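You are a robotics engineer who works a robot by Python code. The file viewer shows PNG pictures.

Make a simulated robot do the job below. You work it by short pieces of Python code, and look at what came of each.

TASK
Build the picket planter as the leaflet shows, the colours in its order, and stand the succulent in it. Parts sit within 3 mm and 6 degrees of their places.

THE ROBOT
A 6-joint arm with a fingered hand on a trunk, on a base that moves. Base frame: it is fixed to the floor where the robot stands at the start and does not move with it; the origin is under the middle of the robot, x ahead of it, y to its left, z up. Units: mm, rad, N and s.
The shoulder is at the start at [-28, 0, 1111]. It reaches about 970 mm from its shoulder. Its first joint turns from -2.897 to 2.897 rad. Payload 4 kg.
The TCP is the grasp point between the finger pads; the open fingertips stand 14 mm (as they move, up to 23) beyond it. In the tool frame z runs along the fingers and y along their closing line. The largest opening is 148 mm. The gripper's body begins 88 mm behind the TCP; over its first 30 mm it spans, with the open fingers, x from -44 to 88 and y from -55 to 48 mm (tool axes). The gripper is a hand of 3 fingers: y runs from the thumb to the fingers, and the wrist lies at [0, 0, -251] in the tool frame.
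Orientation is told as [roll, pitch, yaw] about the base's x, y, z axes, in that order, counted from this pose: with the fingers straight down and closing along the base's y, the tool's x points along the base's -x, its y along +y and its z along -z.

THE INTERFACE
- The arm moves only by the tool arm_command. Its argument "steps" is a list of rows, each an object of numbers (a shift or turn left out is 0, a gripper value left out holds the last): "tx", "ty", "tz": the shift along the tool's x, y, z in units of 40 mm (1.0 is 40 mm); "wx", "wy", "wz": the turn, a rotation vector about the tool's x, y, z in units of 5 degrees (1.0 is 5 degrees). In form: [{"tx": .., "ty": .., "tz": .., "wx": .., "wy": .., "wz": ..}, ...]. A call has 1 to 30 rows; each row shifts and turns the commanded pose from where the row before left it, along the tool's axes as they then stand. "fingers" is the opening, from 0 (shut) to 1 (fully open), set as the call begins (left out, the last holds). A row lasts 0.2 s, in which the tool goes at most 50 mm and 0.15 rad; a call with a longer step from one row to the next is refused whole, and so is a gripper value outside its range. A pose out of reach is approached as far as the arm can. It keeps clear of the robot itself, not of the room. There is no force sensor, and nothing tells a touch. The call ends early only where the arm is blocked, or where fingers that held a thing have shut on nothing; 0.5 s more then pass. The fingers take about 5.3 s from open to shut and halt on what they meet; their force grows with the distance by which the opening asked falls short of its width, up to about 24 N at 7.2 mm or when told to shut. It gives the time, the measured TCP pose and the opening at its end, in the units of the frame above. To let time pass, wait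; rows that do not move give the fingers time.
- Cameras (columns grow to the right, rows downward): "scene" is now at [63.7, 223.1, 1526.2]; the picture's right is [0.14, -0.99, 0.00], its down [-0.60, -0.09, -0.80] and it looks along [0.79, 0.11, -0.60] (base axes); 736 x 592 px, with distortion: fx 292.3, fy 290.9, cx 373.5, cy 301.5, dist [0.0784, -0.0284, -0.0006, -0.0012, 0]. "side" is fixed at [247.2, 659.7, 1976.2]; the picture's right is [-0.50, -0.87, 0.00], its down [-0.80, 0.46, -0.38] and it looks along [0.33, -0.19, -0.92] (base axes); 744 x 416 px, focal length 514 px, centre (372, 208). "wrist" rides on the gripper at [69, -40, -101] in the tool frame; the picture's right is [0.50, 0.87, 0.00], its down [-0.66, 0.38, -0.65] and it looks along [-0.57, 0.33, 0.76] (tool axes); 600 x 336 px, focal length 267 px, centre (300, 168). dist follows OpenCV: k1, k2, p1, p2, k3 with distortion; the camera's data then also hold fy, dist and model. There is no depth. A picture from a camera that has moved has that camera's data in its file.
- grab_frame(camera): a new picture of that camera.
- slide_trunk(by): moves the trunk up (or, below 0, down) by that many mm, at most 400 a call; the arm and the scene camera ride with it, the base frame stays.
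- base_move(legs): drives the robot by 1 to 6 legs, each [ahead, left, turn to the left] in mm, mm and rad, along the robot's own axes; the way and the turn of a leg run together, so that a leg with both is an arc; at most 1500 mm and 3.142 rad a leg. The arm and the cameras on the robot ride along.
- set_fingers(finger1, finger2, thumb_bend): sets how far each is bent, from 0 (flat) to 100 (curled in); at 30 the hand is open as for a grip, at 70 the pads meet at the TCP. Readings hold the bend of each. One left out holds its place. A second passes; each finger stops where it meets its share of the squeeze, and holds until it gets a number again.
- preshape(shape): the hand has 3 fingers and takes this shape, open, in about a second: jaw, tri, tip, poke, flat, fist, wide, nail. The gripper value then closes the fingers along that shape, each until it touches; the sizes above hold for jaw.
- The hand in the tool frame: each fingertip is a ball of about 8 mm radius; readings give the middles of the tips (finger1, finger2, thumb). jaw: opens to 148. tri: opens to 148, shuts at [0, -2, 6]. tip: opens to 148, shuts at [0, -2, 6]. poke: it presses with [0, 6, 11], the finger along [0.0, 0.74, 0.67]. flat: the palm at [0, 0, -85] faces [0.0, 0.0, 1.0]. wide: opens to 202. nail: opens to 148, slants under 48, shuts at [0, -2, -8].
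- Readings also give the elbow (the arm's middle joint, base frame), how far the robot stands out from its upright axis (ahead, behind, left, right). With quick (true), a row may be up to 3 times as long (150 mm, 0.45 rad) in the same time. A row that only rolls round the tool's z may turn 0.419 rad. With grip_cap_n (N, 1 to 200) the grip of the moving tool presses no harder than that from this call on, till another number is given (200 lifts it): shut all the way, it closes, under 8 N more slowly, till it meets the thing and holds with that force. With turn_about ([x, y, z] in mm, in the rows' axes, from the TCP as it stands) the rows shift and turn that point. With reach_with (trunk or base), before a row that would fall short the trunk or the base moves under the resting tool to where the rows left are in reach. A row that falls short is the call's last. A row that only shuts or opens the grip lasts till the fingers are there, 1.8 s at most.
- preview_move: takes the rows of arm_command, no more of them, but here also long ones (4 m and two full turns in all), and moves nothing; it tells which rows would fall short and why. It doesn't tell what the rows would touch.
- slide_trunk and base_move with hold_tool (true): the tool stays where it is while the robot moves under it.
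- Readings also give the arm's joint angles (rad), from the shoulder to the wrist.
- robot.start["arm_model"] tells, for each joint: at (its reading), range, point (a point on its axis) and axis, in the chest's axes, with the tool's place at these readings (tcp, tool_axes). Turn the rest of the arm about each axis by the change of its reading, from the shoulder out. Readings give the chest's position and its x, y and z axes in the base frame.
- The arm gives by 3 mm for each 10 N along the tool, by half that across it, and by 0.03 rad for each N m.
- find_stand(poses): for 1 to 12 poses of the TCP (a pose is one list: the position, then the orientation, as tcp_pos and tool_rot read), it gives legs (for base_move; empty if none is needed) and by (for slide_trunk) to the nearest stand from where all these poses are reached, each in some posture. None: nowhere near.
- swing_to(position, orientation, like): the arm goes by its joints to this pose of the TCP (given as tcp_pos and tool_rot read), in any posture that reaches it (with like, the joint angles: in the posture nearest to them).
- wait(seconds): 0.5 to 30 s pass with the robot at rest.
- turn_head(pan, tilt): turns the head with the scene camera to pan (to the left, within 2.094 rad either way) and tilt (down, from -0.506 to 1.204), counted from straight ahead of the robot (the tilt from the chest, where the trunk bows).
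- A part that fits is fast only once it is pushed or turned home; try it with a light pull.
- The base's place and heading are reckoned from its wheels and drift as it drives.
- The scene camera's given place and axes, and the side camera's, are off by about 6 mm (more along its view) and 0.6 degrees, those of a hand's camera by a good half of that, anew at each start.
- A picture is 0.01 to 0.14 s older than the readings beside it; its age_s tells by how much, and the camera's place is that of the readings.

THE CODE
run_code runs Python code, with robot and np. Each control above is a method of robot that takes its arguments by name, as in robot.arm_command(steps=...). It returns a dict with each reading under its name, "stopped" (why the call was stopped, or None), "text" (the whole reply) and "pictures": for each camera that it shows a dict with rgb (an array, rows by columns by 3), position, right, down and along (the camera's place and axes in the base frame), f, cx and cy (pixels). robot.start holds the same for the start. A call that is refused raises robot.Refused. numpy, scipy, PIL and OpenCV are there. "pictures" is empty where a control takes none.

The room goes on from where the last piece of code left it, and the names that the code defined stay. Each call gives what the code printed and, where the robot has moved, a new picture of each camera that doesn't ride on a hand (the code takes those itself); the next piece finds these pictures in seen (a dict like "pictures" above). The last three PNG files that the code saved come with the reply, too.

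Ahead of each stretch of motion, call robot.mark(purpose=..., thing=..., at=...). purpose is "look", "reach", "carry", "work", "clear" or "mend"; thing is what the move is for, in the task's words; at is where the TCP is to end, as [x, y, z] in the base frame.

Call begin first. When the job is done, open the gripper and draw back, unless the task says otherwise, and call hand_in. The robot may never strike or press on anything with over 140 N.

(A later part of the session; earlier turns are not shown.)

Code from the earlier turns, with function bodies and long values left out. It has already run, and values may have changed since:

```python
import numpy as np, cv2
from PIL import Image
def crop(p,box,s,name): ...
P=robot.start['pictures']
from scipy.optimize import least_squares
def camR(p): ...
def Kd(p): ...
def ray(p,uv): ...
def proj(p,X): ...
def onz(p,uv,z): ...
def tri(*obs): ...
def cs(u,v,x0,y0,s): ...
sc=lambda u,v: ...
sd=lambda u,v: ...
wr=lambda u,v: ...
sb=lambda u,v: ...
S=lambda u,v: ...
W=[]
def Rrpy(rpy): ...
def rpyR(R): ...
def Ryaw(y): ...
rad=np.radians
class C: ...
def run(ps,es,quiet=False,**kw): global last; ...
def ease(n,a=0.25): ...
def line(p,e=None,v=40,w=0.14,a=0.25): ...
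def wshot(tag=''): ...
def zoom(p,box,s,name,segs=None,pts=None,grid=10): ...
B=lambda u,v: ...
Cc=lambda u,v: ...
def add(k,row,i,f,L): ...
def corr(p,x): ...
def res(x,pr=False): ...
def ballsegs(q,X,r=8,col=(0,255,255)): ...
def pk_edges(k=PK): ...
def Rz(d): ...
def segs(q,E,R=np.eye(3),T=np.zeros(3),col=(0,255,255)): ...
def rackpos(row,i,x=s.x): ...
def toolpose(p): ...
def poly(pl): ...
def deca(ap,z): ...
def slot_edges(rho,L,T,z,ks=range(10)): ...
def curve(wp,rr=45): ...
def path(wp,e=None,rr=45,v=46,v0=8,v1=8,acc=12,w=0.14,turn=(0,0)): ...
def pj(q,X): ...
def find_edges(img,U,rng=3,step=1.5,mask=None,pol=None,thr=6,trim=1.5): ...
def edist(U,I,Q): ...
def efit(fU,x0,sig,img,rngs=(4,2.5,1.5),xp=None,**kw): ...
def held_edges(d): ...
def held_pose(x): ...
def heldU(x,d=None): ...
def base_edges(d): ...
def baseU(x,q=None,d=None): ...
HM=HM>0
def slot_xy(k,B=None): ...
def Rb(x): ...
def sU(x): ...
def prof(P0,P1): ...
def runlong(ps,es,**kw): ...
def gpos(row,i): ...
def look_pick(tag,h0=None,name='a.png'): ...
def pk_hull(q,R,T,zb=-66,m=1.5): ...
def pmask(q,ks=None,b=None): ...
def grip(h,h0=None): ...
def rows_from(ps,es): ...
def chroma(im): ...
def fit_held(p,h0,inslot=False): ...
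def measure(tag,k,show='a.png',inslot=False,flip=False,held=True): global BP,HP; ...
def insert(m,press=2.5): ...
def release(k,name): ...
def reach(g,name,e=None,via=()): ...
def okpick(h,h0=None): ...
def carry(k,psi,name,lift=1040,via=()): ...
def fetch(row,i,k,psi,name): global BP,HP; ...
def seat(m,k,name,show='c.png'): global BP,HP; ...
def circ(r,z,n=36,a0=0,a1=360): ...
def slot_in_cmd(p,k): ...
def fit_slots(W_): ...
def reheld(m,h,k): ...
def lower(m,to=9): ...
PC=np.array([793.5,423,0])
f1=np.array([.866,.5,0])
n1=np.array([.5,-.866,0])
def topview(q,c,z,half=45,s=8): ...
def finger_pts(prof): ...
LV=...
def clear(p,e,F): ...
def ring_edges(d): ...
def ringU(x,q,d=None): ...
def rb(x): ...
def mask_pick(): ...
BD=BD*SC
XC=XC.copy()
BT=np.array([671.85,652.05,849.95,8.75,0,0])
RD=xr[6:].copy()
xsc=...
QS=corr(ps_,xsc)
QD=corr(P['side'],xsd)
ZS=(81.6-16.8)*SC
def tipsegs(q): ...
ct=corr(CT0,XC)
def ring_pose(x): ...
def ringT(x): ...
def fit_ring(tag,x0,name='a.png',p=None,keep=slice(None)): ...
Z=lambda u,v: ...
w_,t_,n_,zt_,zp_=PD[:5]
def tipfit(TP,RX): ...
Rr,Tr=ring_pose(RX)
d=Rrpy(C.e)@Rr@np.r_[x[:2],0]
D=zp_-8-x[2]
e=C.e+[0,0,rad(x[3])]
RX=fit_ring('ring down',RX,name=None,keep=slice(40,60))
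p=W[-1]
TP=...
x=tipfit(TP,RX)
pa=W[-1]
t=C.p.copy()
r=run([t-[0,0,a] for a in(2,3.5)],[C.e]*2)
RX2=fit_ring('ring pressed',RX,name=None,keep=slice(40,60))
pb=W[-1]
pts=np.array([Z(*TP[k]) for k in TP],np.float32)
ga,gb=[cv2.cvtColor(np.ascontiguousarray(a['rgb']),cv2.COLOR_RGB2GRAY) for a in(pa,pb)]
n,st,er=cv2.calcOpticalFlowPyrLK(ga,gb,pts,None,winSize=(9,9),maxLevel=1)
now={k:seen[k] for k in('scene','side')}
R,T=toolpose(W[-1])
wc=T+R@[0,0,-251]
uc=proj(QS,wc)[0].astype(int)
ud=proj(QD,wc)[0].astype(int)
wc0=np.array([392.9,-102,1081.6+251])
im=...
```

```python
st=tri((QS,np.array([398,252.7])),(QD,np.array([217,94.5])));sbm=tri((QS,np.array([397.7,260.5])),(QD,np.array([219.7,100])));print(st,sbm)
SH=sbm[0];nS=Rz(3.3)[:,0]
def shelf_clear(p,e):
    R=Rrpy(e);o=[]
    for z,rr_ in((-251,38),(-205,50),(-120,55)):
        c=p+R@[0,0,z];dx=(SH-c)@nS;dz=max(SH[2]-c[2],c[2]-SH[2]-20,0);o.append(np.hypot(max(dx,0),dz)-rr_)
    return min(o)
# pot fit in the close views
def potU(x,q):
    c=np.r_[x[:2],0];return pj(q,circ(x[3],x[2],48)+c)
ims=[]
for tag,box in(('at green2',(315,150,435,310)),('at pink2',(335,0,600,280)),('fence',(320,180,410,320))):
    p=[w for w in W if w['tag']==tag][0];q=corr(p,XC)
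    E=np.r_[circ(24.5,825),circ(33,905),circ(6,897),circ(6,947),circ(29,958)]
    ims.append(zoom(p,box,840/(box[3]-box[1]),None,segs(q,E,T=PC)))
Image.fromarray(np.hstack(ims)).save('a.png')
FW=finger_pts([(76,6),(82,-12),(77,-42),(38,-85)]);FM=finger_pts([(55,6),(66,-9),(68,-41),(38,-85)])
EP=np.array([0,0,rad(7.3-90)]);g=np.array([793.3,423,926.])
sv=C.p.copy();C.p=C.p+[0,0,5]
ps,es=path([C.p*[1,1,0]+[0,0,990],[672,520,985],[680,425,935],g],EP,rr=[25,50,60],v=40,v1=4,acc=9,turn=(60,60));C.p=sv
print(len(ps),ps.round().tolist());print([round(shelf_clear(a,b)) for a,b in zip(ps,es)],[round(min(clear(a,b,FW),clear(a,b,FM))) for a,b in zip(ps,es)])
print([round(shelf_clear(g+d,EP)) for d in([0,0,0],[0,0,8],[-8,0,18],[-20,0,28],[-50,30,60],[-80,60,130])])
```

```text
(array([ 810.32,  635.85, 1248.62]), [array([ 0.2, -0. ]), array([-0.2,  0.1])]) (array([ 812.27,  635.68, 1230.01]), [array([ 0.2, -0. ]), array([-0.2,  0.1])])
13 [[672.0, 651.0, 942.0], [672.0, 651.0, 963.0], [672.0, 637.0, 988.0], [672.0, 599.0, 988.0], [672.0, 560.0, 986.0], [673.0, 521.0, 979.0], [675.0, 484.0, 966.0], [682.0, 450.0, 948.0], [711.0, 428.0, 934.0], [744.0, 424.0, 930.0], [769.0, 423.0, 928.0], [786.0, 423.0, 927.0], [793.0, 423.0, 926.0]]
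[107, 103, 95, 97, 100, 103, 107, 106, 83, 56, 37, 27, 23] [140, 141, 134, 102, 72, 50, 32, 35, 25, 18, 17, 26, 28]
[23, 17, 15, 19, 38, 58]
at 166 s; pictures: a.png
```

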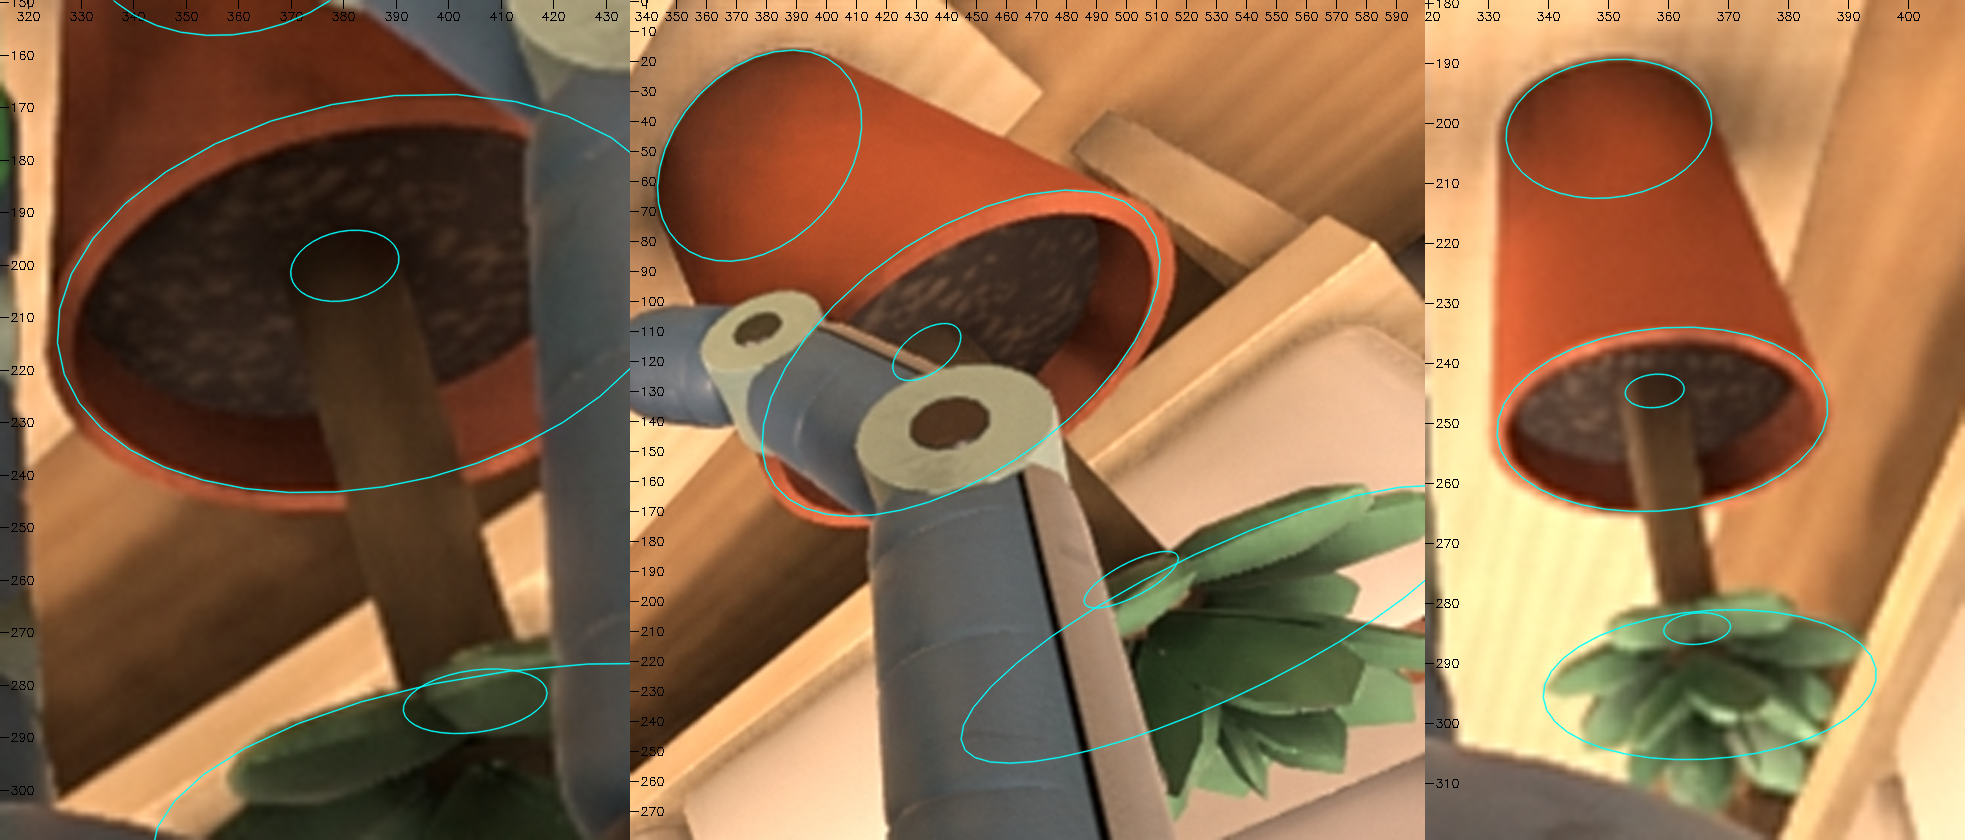

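```python
robot.mark(purpose="clear",thing="top ring",at=[672,651,975])
t=C.p+[0,0,4.5]
r=run([t,t,t+[0,0,2],t+[0,0,12],t+[0,0,30],t+[0,0,46]],[C.e]*6,fingers=0.9)
p=wshot('ring released');q=corr(p,XC)
xr,sg,md,Q=efit(lambda x:ringU(x,q,RD)[40:],np.r_[BT[:2],920.7,8.75,0,0],[5,5,5,3,2,2],p['rgb'],rngs=(4,3,2,1.5));print('ring',xr,md)
zoom(p,(160,0,440,230),4,'b.png',[tuple(u) for u in ringU(xr,q,RD)[40:]])
assert abs(xr[2]-920.7)<3
g=np.array([793.0,423,927.])
ps,es=path([C.p+[0,-20,15],[672,520,985],[680,425,935],g],EP,rr=[15,50,60],v=40,v1=3,acc=7,turn=(30,60))
print(len(ps),robot.preview_move(steps=rows_from(ps,es))['text'],min(shelf_clear(a,b) for a,b in zip(ps,es)),min(clear(a,b,FM) for a,b in zip(ps,es)))
robot.mark(purpose="reach",thing="succulent",at=g.tolist())
r=run(ps,es,fingers=0.6);print(r['fingertips'])
p=wshot('at plant');q=corr(p,XC)
E=np.r_[circ(24.5,825),circ(33,906.5),circ(6,897),circ(6,947),circ(29,958)]
zoom(p,(0,0,600,336),2.5,'a.png',segs(q,E,T=PC),grid=0);
```

```text
t 167.6 tcp [671.8, 652.4, 977.0] err [-0.14  1.53  2.09] rot err deg [ 0.16  0.12 -0.2 ] gap 134.9 stopped None
ring [671.48 651.38 922.03   8.06  -0.02   0.37] 0.09568857269594933
13 every row is in reach
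fingertips at the last pose, as now bent (base frame): [[823.0, 493.0, 922.0], [839.0, 364.0, 922.0], [719.0, 414.0, 922.0]] 22.793585915457435 14.539326202881671
t 170.5 tcp [793.8, 423.6, 927.6] err [0.8 0.6 0.6] rot err deg [0.22 0.09 0.02] gap 88.6 stopped None
[[44.8, 26.0, 6.4], [-44.8, 26.0, 5.8], [0.1, -52.3, 5.8]]
at 171 s; pictures: scene, side, b.png, a.png
```

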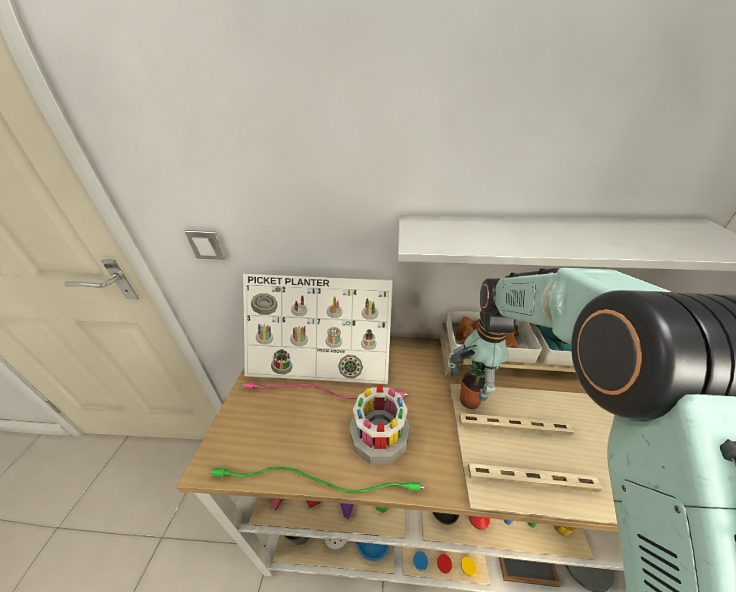

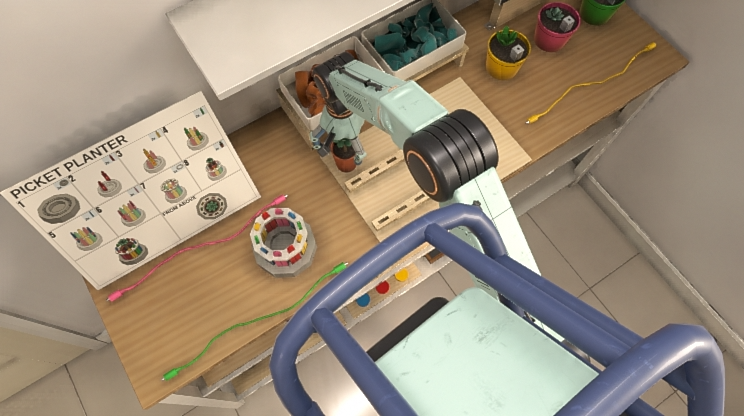

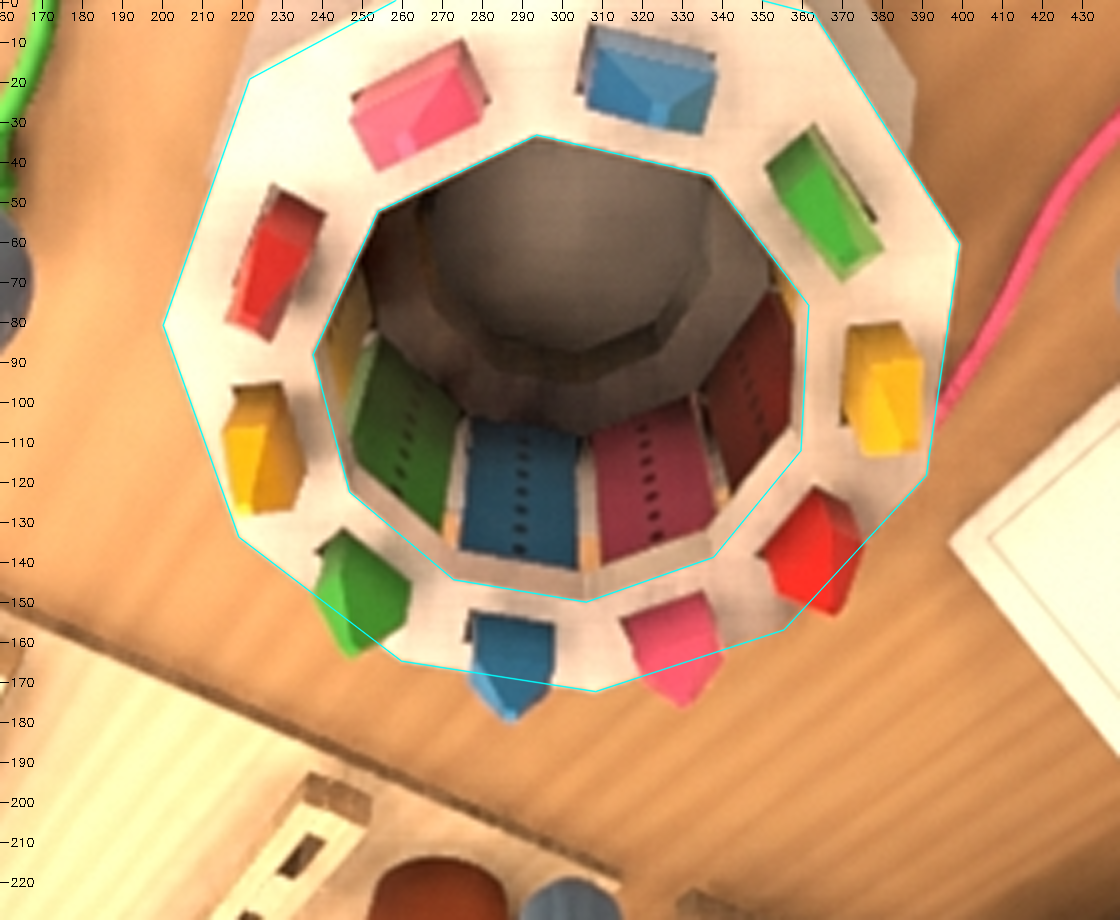

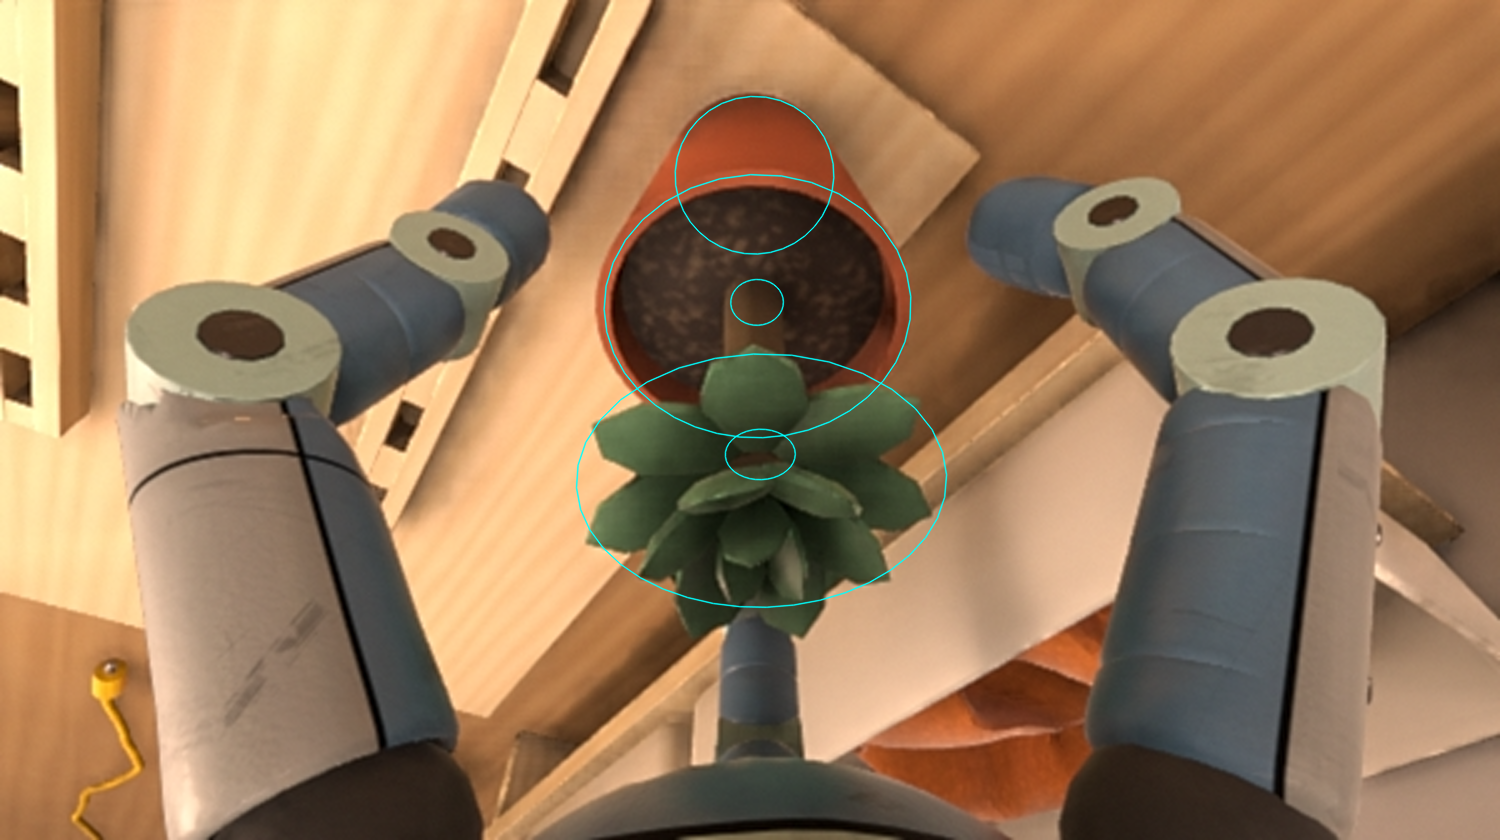

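```python
# pot frame: origin on the axis at rim height, z up; camera lies at azimuth 120 deg
def pot_edges(d):
    rr_,ri,rb_,H=d;E=list(circ(rb_,-H,10,120-55,120+55))+list(circ(rr_,0,8,120+65,120+125))+list(circ(rr_,0,8,120-125,120-65))+list(circ(ri,0,16,120-90,120+90))
    for sg_ in(-1,1):
        a=rad(120+sg_*58);u=np.array([np.cos(a),np.sin(a),0]);E.append(np.array([u*rb_-[0,0,H],u*rr_]))
    return np.array(E)
def potT(x,d=None):
    R_,T_=ring_pose(x);return pj(ct,pot_edges(x[6:] if d is None else d)@R_.T+T_)
x,sg,md,Q=efit(potT,[0,0,21,0,0,0,33.7,30.7,24.5,81],[3,3,.7,.15,.15,.001,1,1,1,.7],p['rgb'],rngs=(4,3,2,1.5),trim=.5,step=1)
print(x,sg,md,len(Q));PX=x.copy()
zoom(p,(220,20,390,270),4,'b.png',[tuple(u) for u in potT(x)])
assert np.abs(x[:2]).max()<3
t=C.p+Rrpy(C.e)@[x[0],x[1]+0.3,0]
r=run([t]*17,[C.e]*17,fingers=0,grip_cap_n=16);print(r['fingertips'],r['bend'])
p=wshot('grip plant');zoom(p,(120,0,480,290),4,'a.png',[tuple(u) for u in potT(np.r_[0,-.3,PX[2:]])]);
```

```text
[-0.79 -0.69 21.27  0.12 -0.14 -0.   33.89 30.78 25.26 80.4 ] [0.35 0.21 0.62 0.08 0.11 0.   0.17 0.16 0.21 0.56] 0.08676668461498957 394
t 177.3 tcp [794.4, 421.9, 927.7] err [ 1.69 -0.27  0.7 ] rot err deg [ 0.19 -0.15  0.08] gap 9.0 stopped None
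[[9.6, 5.1, 5.8], [-10.5, 5.7, 5.3], [0.2, -11.6, 4.5]] [69.0, 68.0, 67.0]
at 177 s; pictures: scene, side, b.png, a.png
```

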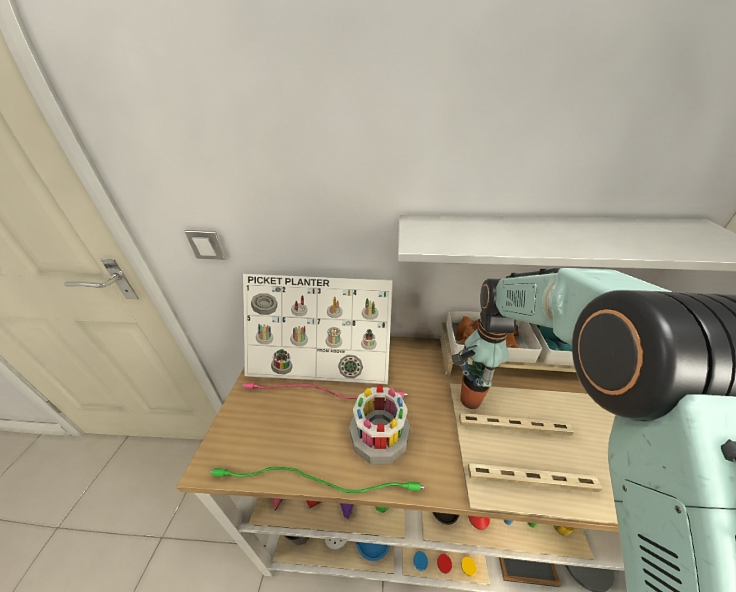

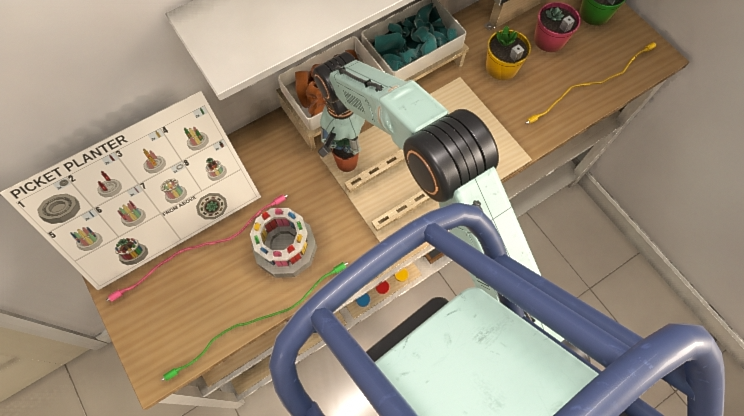

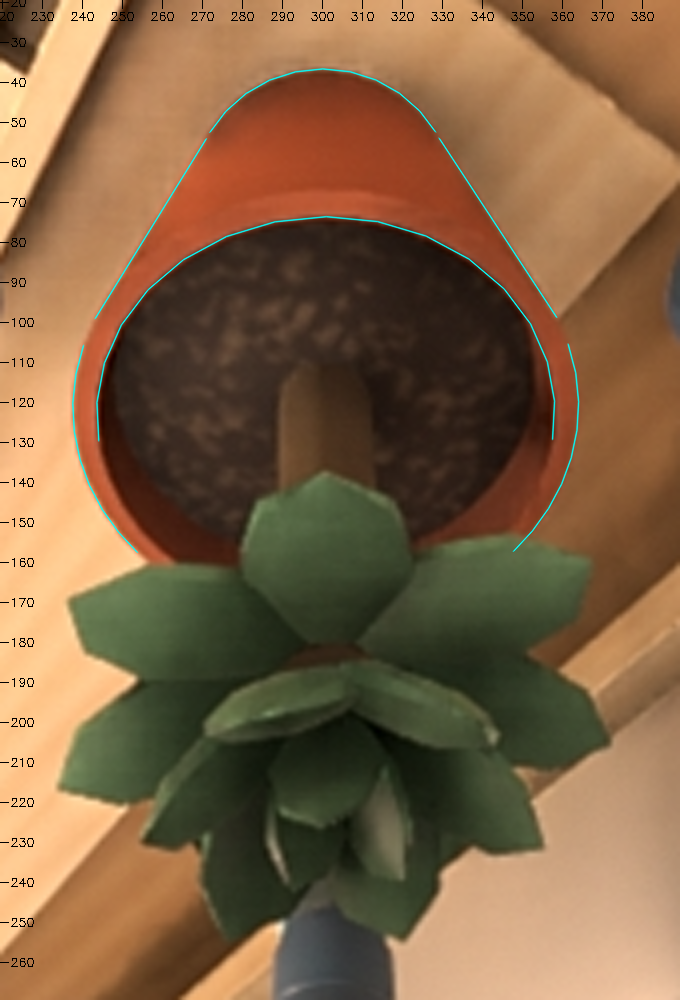

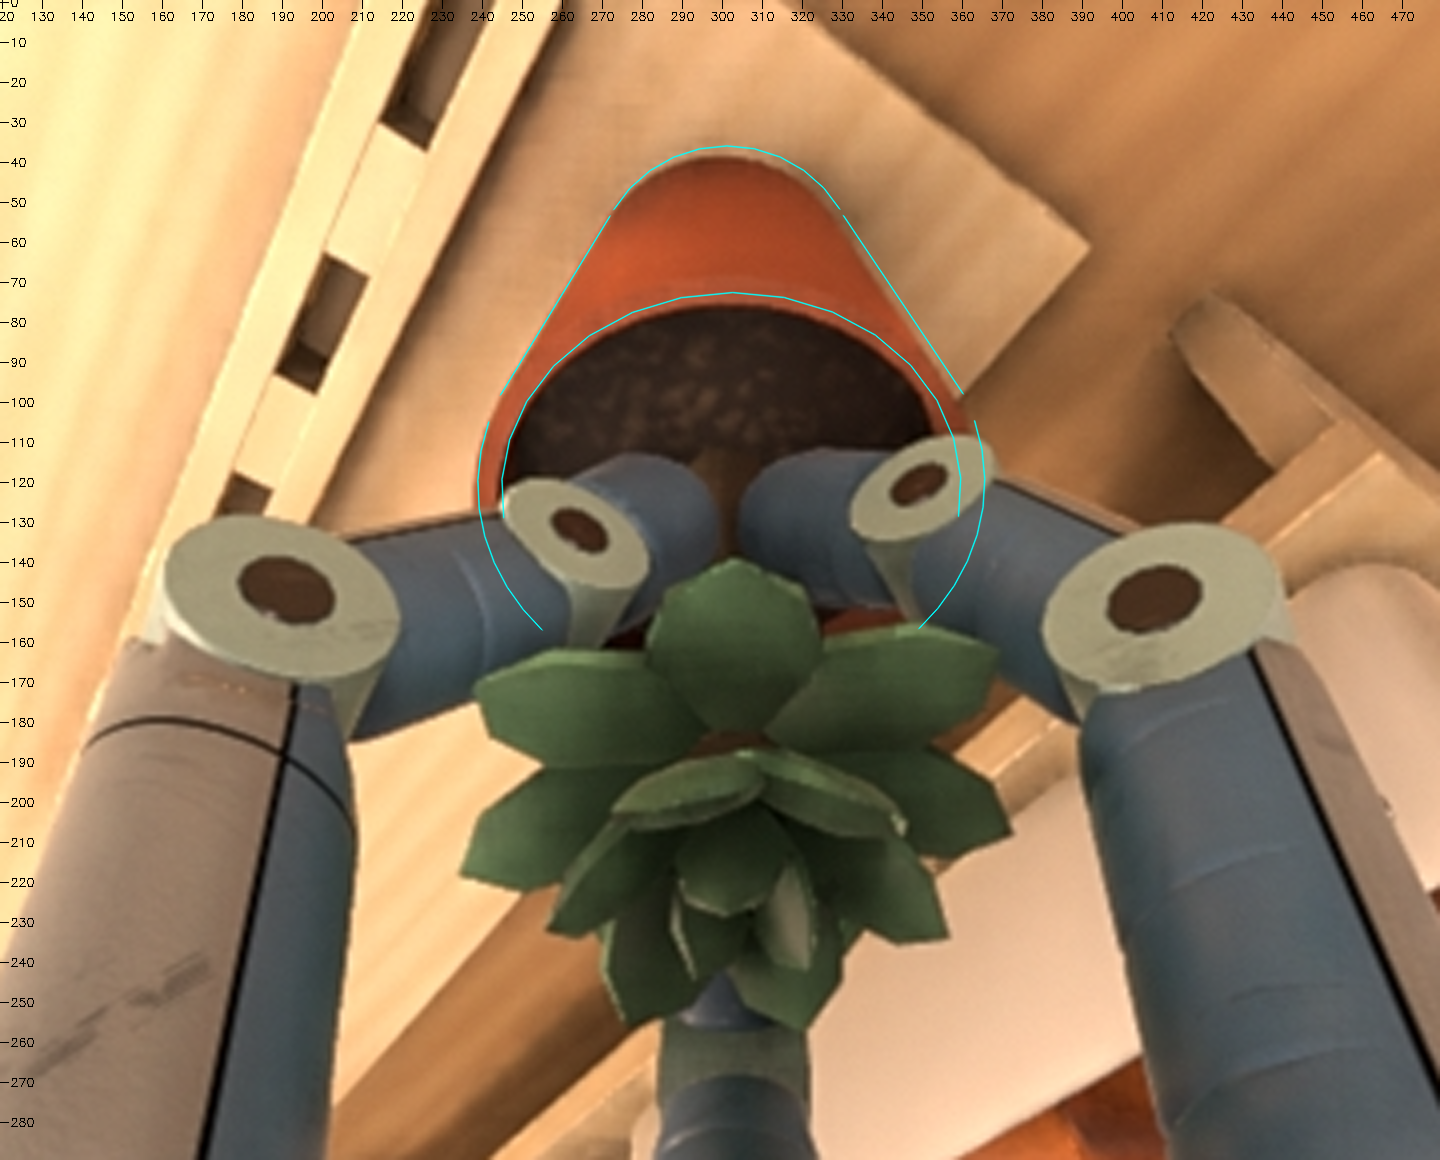

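```python
e=np.array([0,0,rad(2.75-90)]);tgt=np.r_[BT[:2]+[0,0.3],1048]
ps,es=path([C.p+[0,0,14],C.p+[-50,35,62],C.p+[-88,95,143],tgt+[0,0,24],tgt],e,rr=[10,30,40,20],v=34,v0=3,v1=3,acc=5,turn=(60,30))
print(len(ps),ps.round().tolist(),robot.preview_move(steps=rows_from(ps,es))['text'],[round(shelf_clear(a,b)) for a,b in zip(ps,es)])
assert min(shelf_clear(a,b) for a,b in zip(ps,es))>11
robot.mark(purpose="carry",thing="succulent",at=[672,652,935])
r=run(ps,es);print(r['fingertips'])
p=wshot('plant over');q=corr(p,XC);R,T=toolpose(p)
HPm=HM.copy();HPm[:108]=False;HPm[108:,225:380]=True
x,sg,md,Q=efit(lambda x:potT(x,PX[6:]),np.r_[-1,0,21.3,0,0,0],[2,2,1.5,5,5,.001],p['rgb'],rngs=(7,5,3,1.5),trim=.5,step=1,mask=HPm);print(x,sg,md,len(Q));PH=x
zoom(p,(150,0,450,270),4,'a.png',[tuple(u) for u in potT(x,PX[6:])]+[tuple(u)+((255,0,0),) for u in ringU(xr,q,RD)[40:]]);
```

```text
16 [[793.0, 422.0, 933.0], [790.0, 424.0, 943.0], [780.0, 431.0, 953.0], [767.0, 440.0, 966.0], [751.0, 452.0, 982.0], [736.0, 468.0, 1004.0], [724.0, 487.0, 1029.0], [712.0, 507.0, 1053.0], [701.0, 535.0, 1068.0], [692.0, 567.0, 1071.0], [685.0, 596.0, 1071.0], [680.0, 620.0, 1072.0], [675.0, 639.0, 1071.0], [672.0, 650.0, 1063.0], [672.0, 652.0, 1053.0], [672.0, 652.0, 1048.0]] every row is in reach
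fingertips at the last pose, as now bent (base frame): [[677.0, 662.0, 1043.0], [679.0, 643.0, 1044.0], [662.0, 653.0, 1044.0]] [18, 12, 13, 20, 34, 38, 47, 58, 69, 75, 80, 84, 87, 90, 89, 89]
t 180.8 tcp [672.0, 652.4, 1047.9] err [ 0.15  0.05 -0.1 ] rot err deg [-0.23  0.1  -0.13] gap 9.0 stopped None
[[9.6, 5.1, 5.8], [-10.5, 5.7, 5.3], [0.2, -11.6, 4.5]]
[-1.14 -0.25 20.54  0.3  -0.49 -0.  ] [0.12 0.07 0.4  0.07 0.07 0.  ] 0.1310467237959938 266
at 181 s; pictures: scene, side, a.png
```

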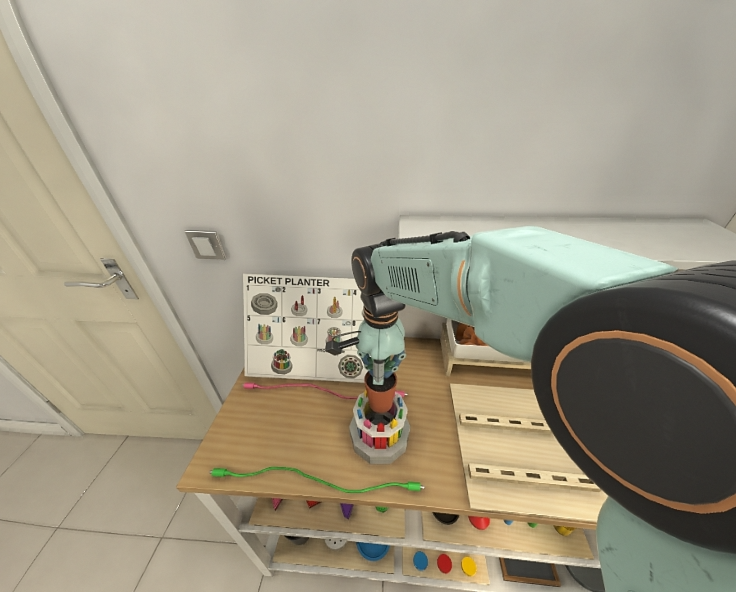

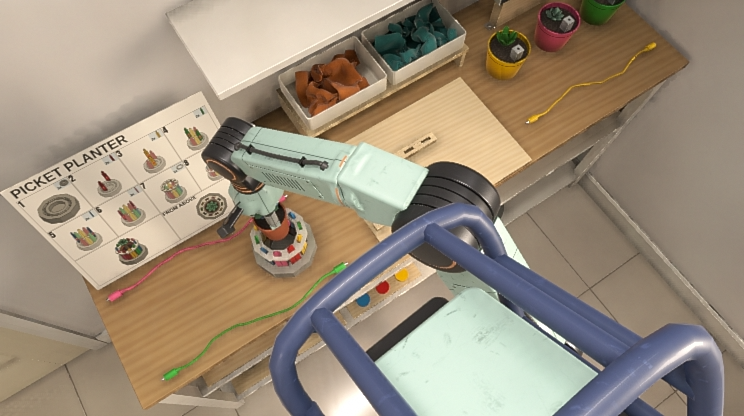

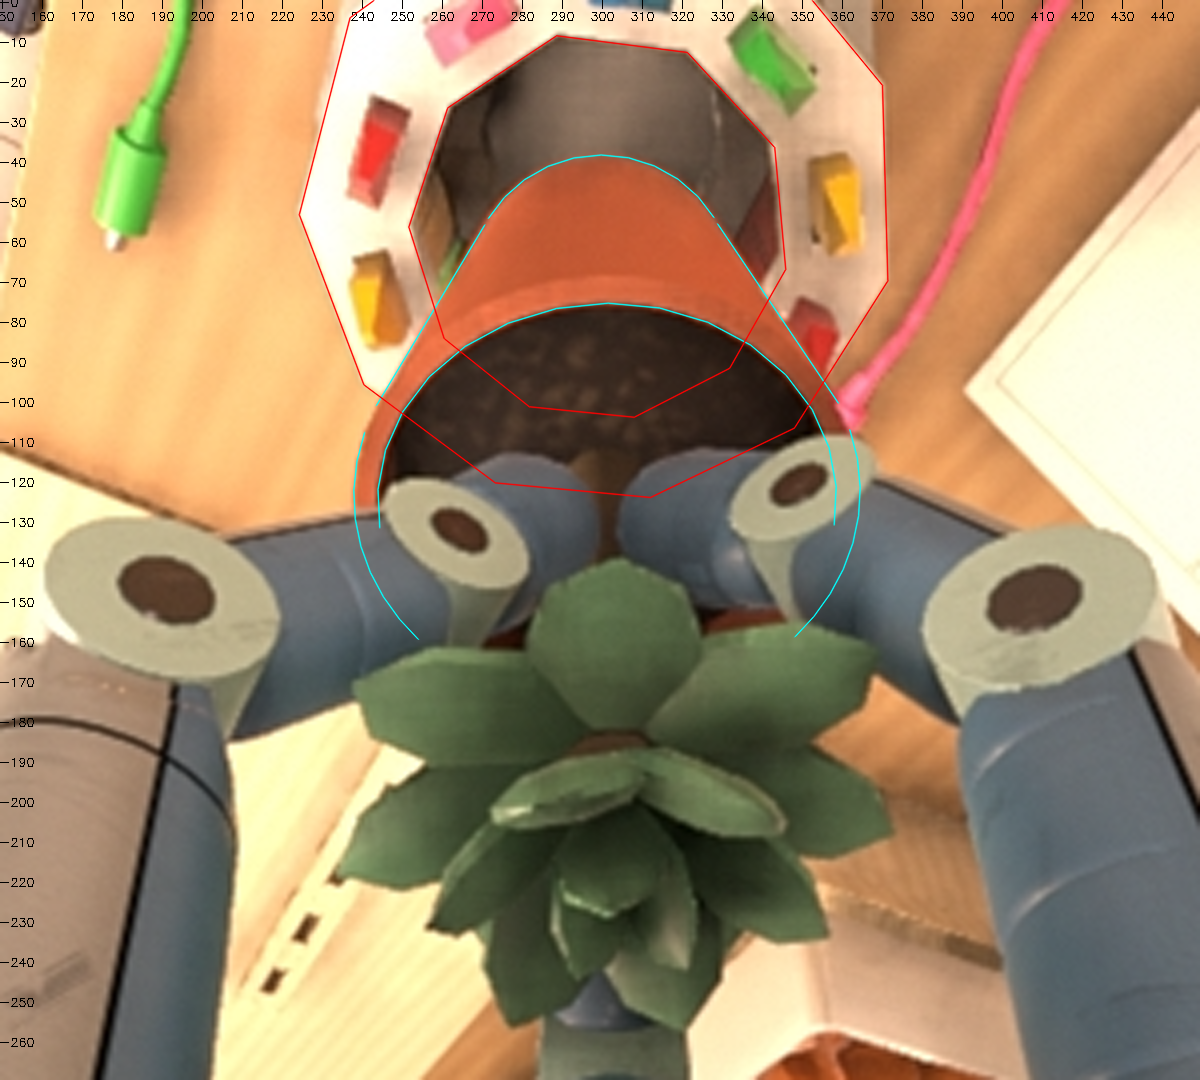

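```python
def pot_vs_ring(p,name='a.png'):
    global PH
    q=corr(p,XC);R,T=toolpose(p)
    mk=HM.astype(np.uint8);cv2.fillConvexPoly(mk,cv2.convexHull(potT(PH,PX[6:]).reshape(-1,2).round().astype(np.int32)),1) if T[2]>980 else None
    mk=cv2.dilate(mk,np.ones((5,5),np.uint8))>0;mk[135:,230:380]=True
    b,sg,md,Q=efit(lambda x:ringU(x,q,RD)[40:],np.r_[xr[:4],0,0],[3,3,2,1,.25,.25],p['rgb'],rngs=(4,3,2,1.5),mask=mk)
    Rp,Tp=ring_pose(PH);rim=Rb(b).T@(R@Tp+T-b[:3]);bot=Rb(b).T@(R@(Tp+Rp@[0,0,-PX[9]])+T-b[:3])
    rim=Rz(b[3])@rim;bot=Rz(b[3])@bot
    print('ring',b,'md %.2f n %d'%(md,len(Q)),'rim',rim,'bottom',bot)
    zoom(p,(150,0,450,270),4,name,[tuple(u) for u in potT(PH,PX[6:])]+[tuple(u)+((255,0,0),) for u in ringU(b,q,RD)[40:]]);return rim,bot
rim,bot=pot_vs_ring(p,'b.png')
o=(rim+bot)/2*[1,1,0];assert np.linalg.norm(o)<4
D=bot[2]+88-7;t=C.p-o
TN=np.array([BT[:3]+Rz(8.4+36*k)@[BD[0]+a,b,ZS+z] for k in range(10) for a,b,z in[(-1.2,0,zp_),(1.2,0,zp_)]+[(s1*t_,s2*n_,zt_) for s1 in(-1,1) for s2 in(-1,0,1)]+[(-2.3,s2*4,(zt_+zp_)/2) for s2 in(-1,1)]])
FG=finger_pts([(11.5,5),(30,-8),(43.5,-36.7),(38,-85)])
print('tip clearance',np.linalg.norm((FG@Rrpy(C.e).T+t-[0,0,D+7])[:,None]-TN[None],axis=-1).min()-9.5,D)
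r=run(*path([t-[0,0,20],t-[0,0,D]],v=22,v0=5,v1=3,acc=4,rr=10))
p=wshot('plant low');rim,bot=pot_vs_ring(p)
```

```text
ring [671.33 651.58 922.04   8.17   0.02   0.2 ] md 0.16 n 221 rim [  0.56   0.88 106.02] bottom [ 0.3   0.04 25.62]
tip clearance 5.191062765438087 106.62090556421708
t 182.9 tcp [671.0, 652.2, 941.9] err [-0.42  0.31  0.52] rot err deg [-0.23  0.1  -0.13] gap 9.0 stopped None
ring [671.16 651.41 921.12   7.96   0.01   0.15] md 0.10 n 324 rim [ 0.29  0.55 -0.05] bottom [ -0.01  -0.26 -80.45]
at 183 s; pictures: scene, side, b.png, a.png
```

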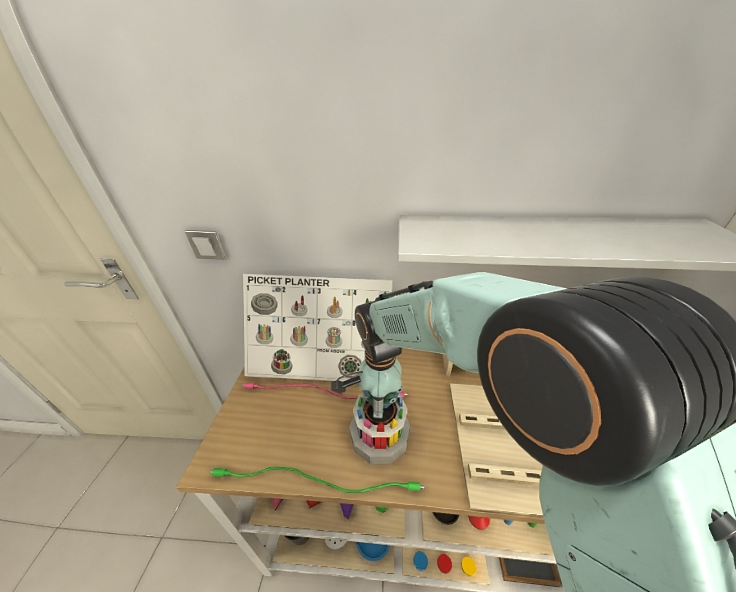

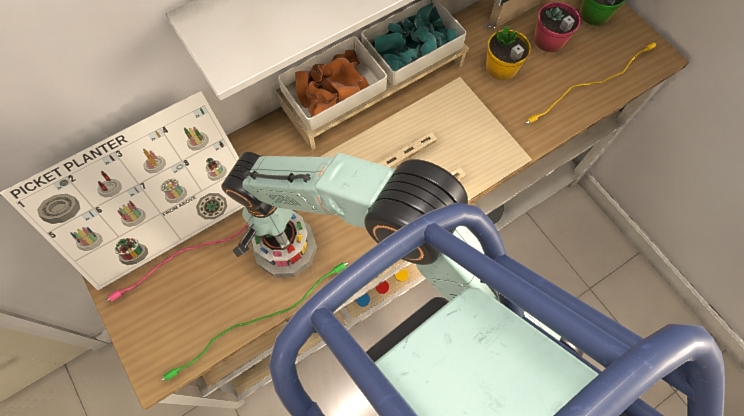

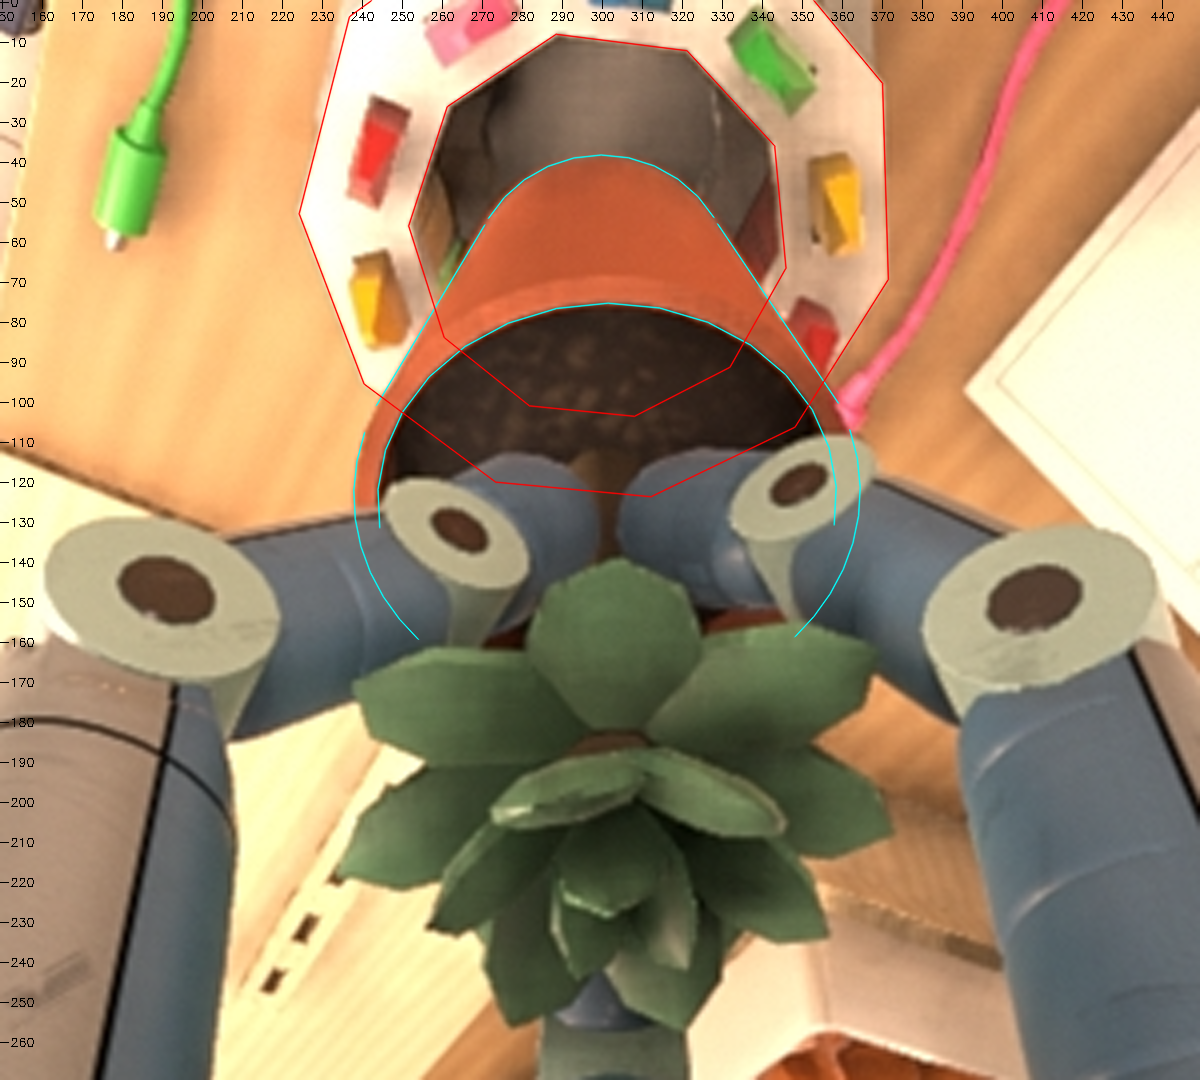

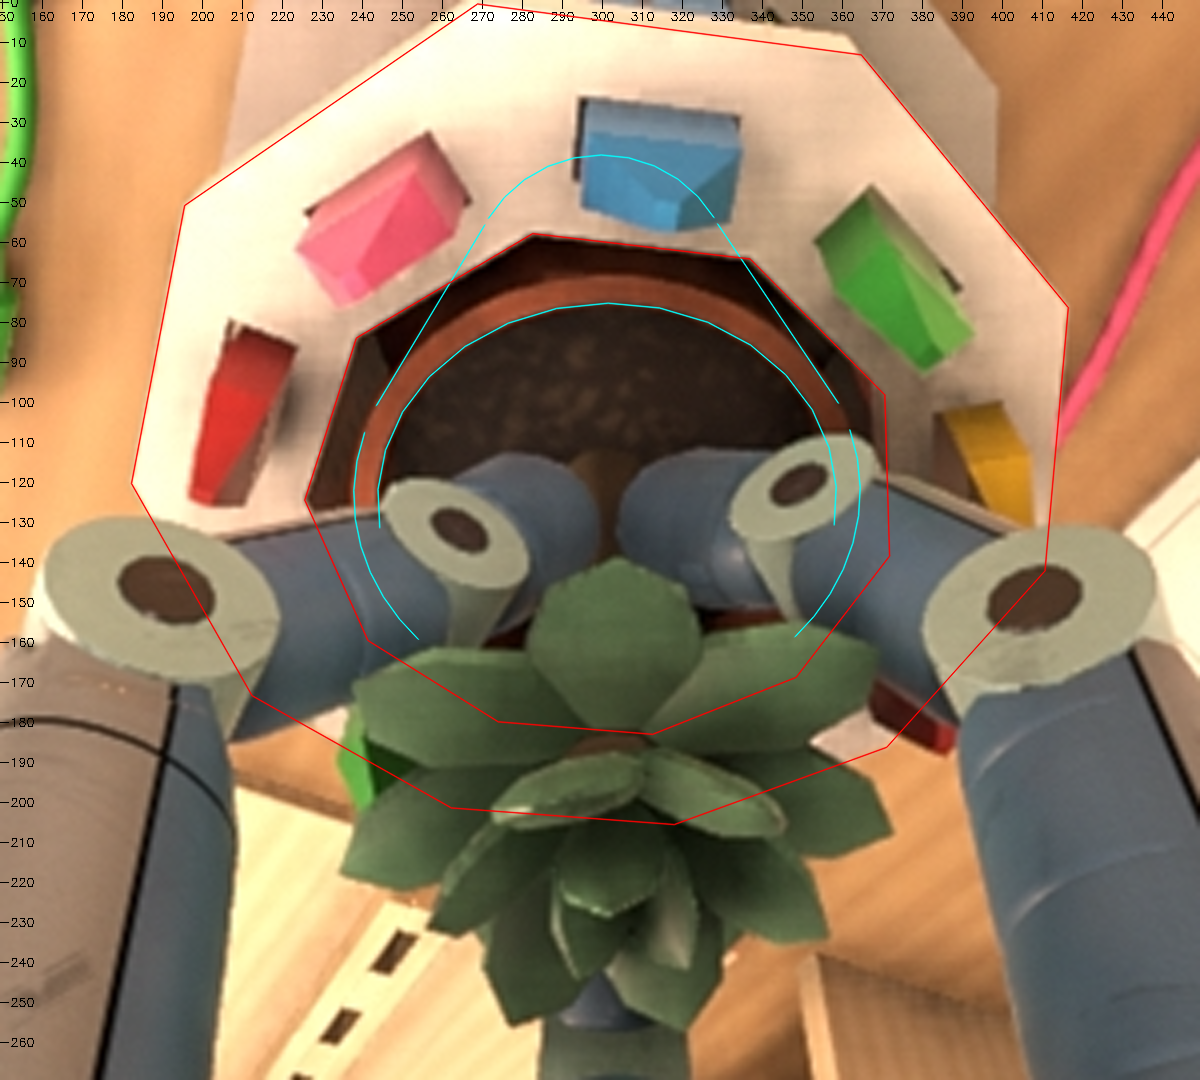

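```python
t=C.p+[0.1,0.1,0]
r=run([t-[0,0,d] for d in(3,6,8,9.2)],[C.e]*4)
p=wshot('plant down');rim,bot=pot_vs_ring(p)
def fprof(r_):
    rs=[11.5,23,52,76];return [(r_,5.5),(np.interp(r_,rs,[30,39,63,82]),np.interp(r_,rs,[-8,-6.5,-9,-12])),(np.interp(r_,rs,[43.5,52,67,77]),np.interp(r_,rs,[-36.7,-37.6,-41,-43])),(38,-85)]
for uv in[(349,120.5),(408,149),(445,84),(508,132)]:
    d=ray(ct,uv);X=ct['position']+d*(9.3-n1@ct['position'])/(n1@d);print(uv,'r %.1f z %.1f'%(X@f1,X[2]))
R,T=toolpose(p);T0=np.r_[C.p[:2],T[2]]
LV2=(LV-PC)@Rz(2.75-7.3).T+np.r_[BT[:2],T0[2]-927.3]
dzs=np.arange(0,52,4);print('     ',dzs)
for r_ in(12,15,18,21,24,28,32,36,40,44,48):
    F=finger_pts(fprof(r_))@Rrpy(C.e).T+T0
    a=[np.linalg.norm((F+[0,0,dz])[:,None]-TN[None],axis=-1).min()-9.5 for dz in dzs];b=[np.linalg.norm((F+[0,0,dz])[:,None]-LV2[None],axis=-1).min()-9.5 for dz in dzs]
    print(r_,' '.join('%3d/%-3d'%(round(i),round(j)) for i,j in zip(a,b)))
```

```text
t 184.2 tcp [672.6, 651.4, 934.5] err [ 1.08 -0.59  2.32] rot err deg [-0.12  0.05 -0.13] gap 9.0 stopped None
ring [670.87 651.24 921.53   8.    -0.14   0.09] md 0.10 n 329 rim [ 0.66  0.42 -7.22] bottom [  0.33  -0.2  -87.62]
(349, 120.5) r 26.9 z -5.6
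(408, 149) r 42.3 z -35.1
(445, 84) r 62.9 z -10.8
(508, 132) r 65.7 z -43.3
      [ 0  4  8 12 16 20 24 28 32 36 40 44 48]
12   5/2     7/0     8/-1   10/-3   13/-4   16/-7   19/-9   22/-8   25/-4   28/-1   31/3    35/6    38/10 
15   3/4     5/2     6/1     8/-1   11/-2   14/-5   17/-8   20/-8   23/-5   27/-2   30/1    33/5    36/8  
18   1/6     3/4     4/3     6/1     9/0    12/-3   15/-6   18/-9   22/-7   25/-3   28/0    31/3    34/6  
21  -1/8     0/6     2/5     4/3     7/2    10/-1   14/-5   17/-8   20/-8   23/-5   26/-2   29/1    33/5  
24  -3/10   -1/8     0/7     3/5     6/3     9/0    12/-3   15/-6   18/-9   21/-7   24/-3   28/0    31/4  
28  -6/12   -4/11   -2/9     1/8     4/6     7/2    10/-1   13/-4   16/-7   19/-7   22/-4   25/-1   29/3  
32  -7/14   -5/13   -3/12   -1/11    2/8     5/5     8/2    10/-1   13/-4   17/-5   20/-3   23/0    27/3  
36  -9/17   -7/16   -4/15   -3/13    0/10    2/7     5/4     8/2    11/-1   15/-2   18/-1   22/2    26/5  
40  -7/19   -9/18   -6/17   -4/15   -2/13    0/10    3/7     6/5     9/3    13/2    17/3    21/4    25/7  
44  -6/22   -7/21   -9/20   -6/18   -4/15   -2/13    1/10    5/8     9/6    12/6    16/6    20/8    24/10 
48  -7/24   -6/24   -7/23   -6/21   -4/18   -2/16    1/13    5/11    8/10   12/10   16/10   20/11   24/13
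at 184 s; pictures: scene, side, a.png
```

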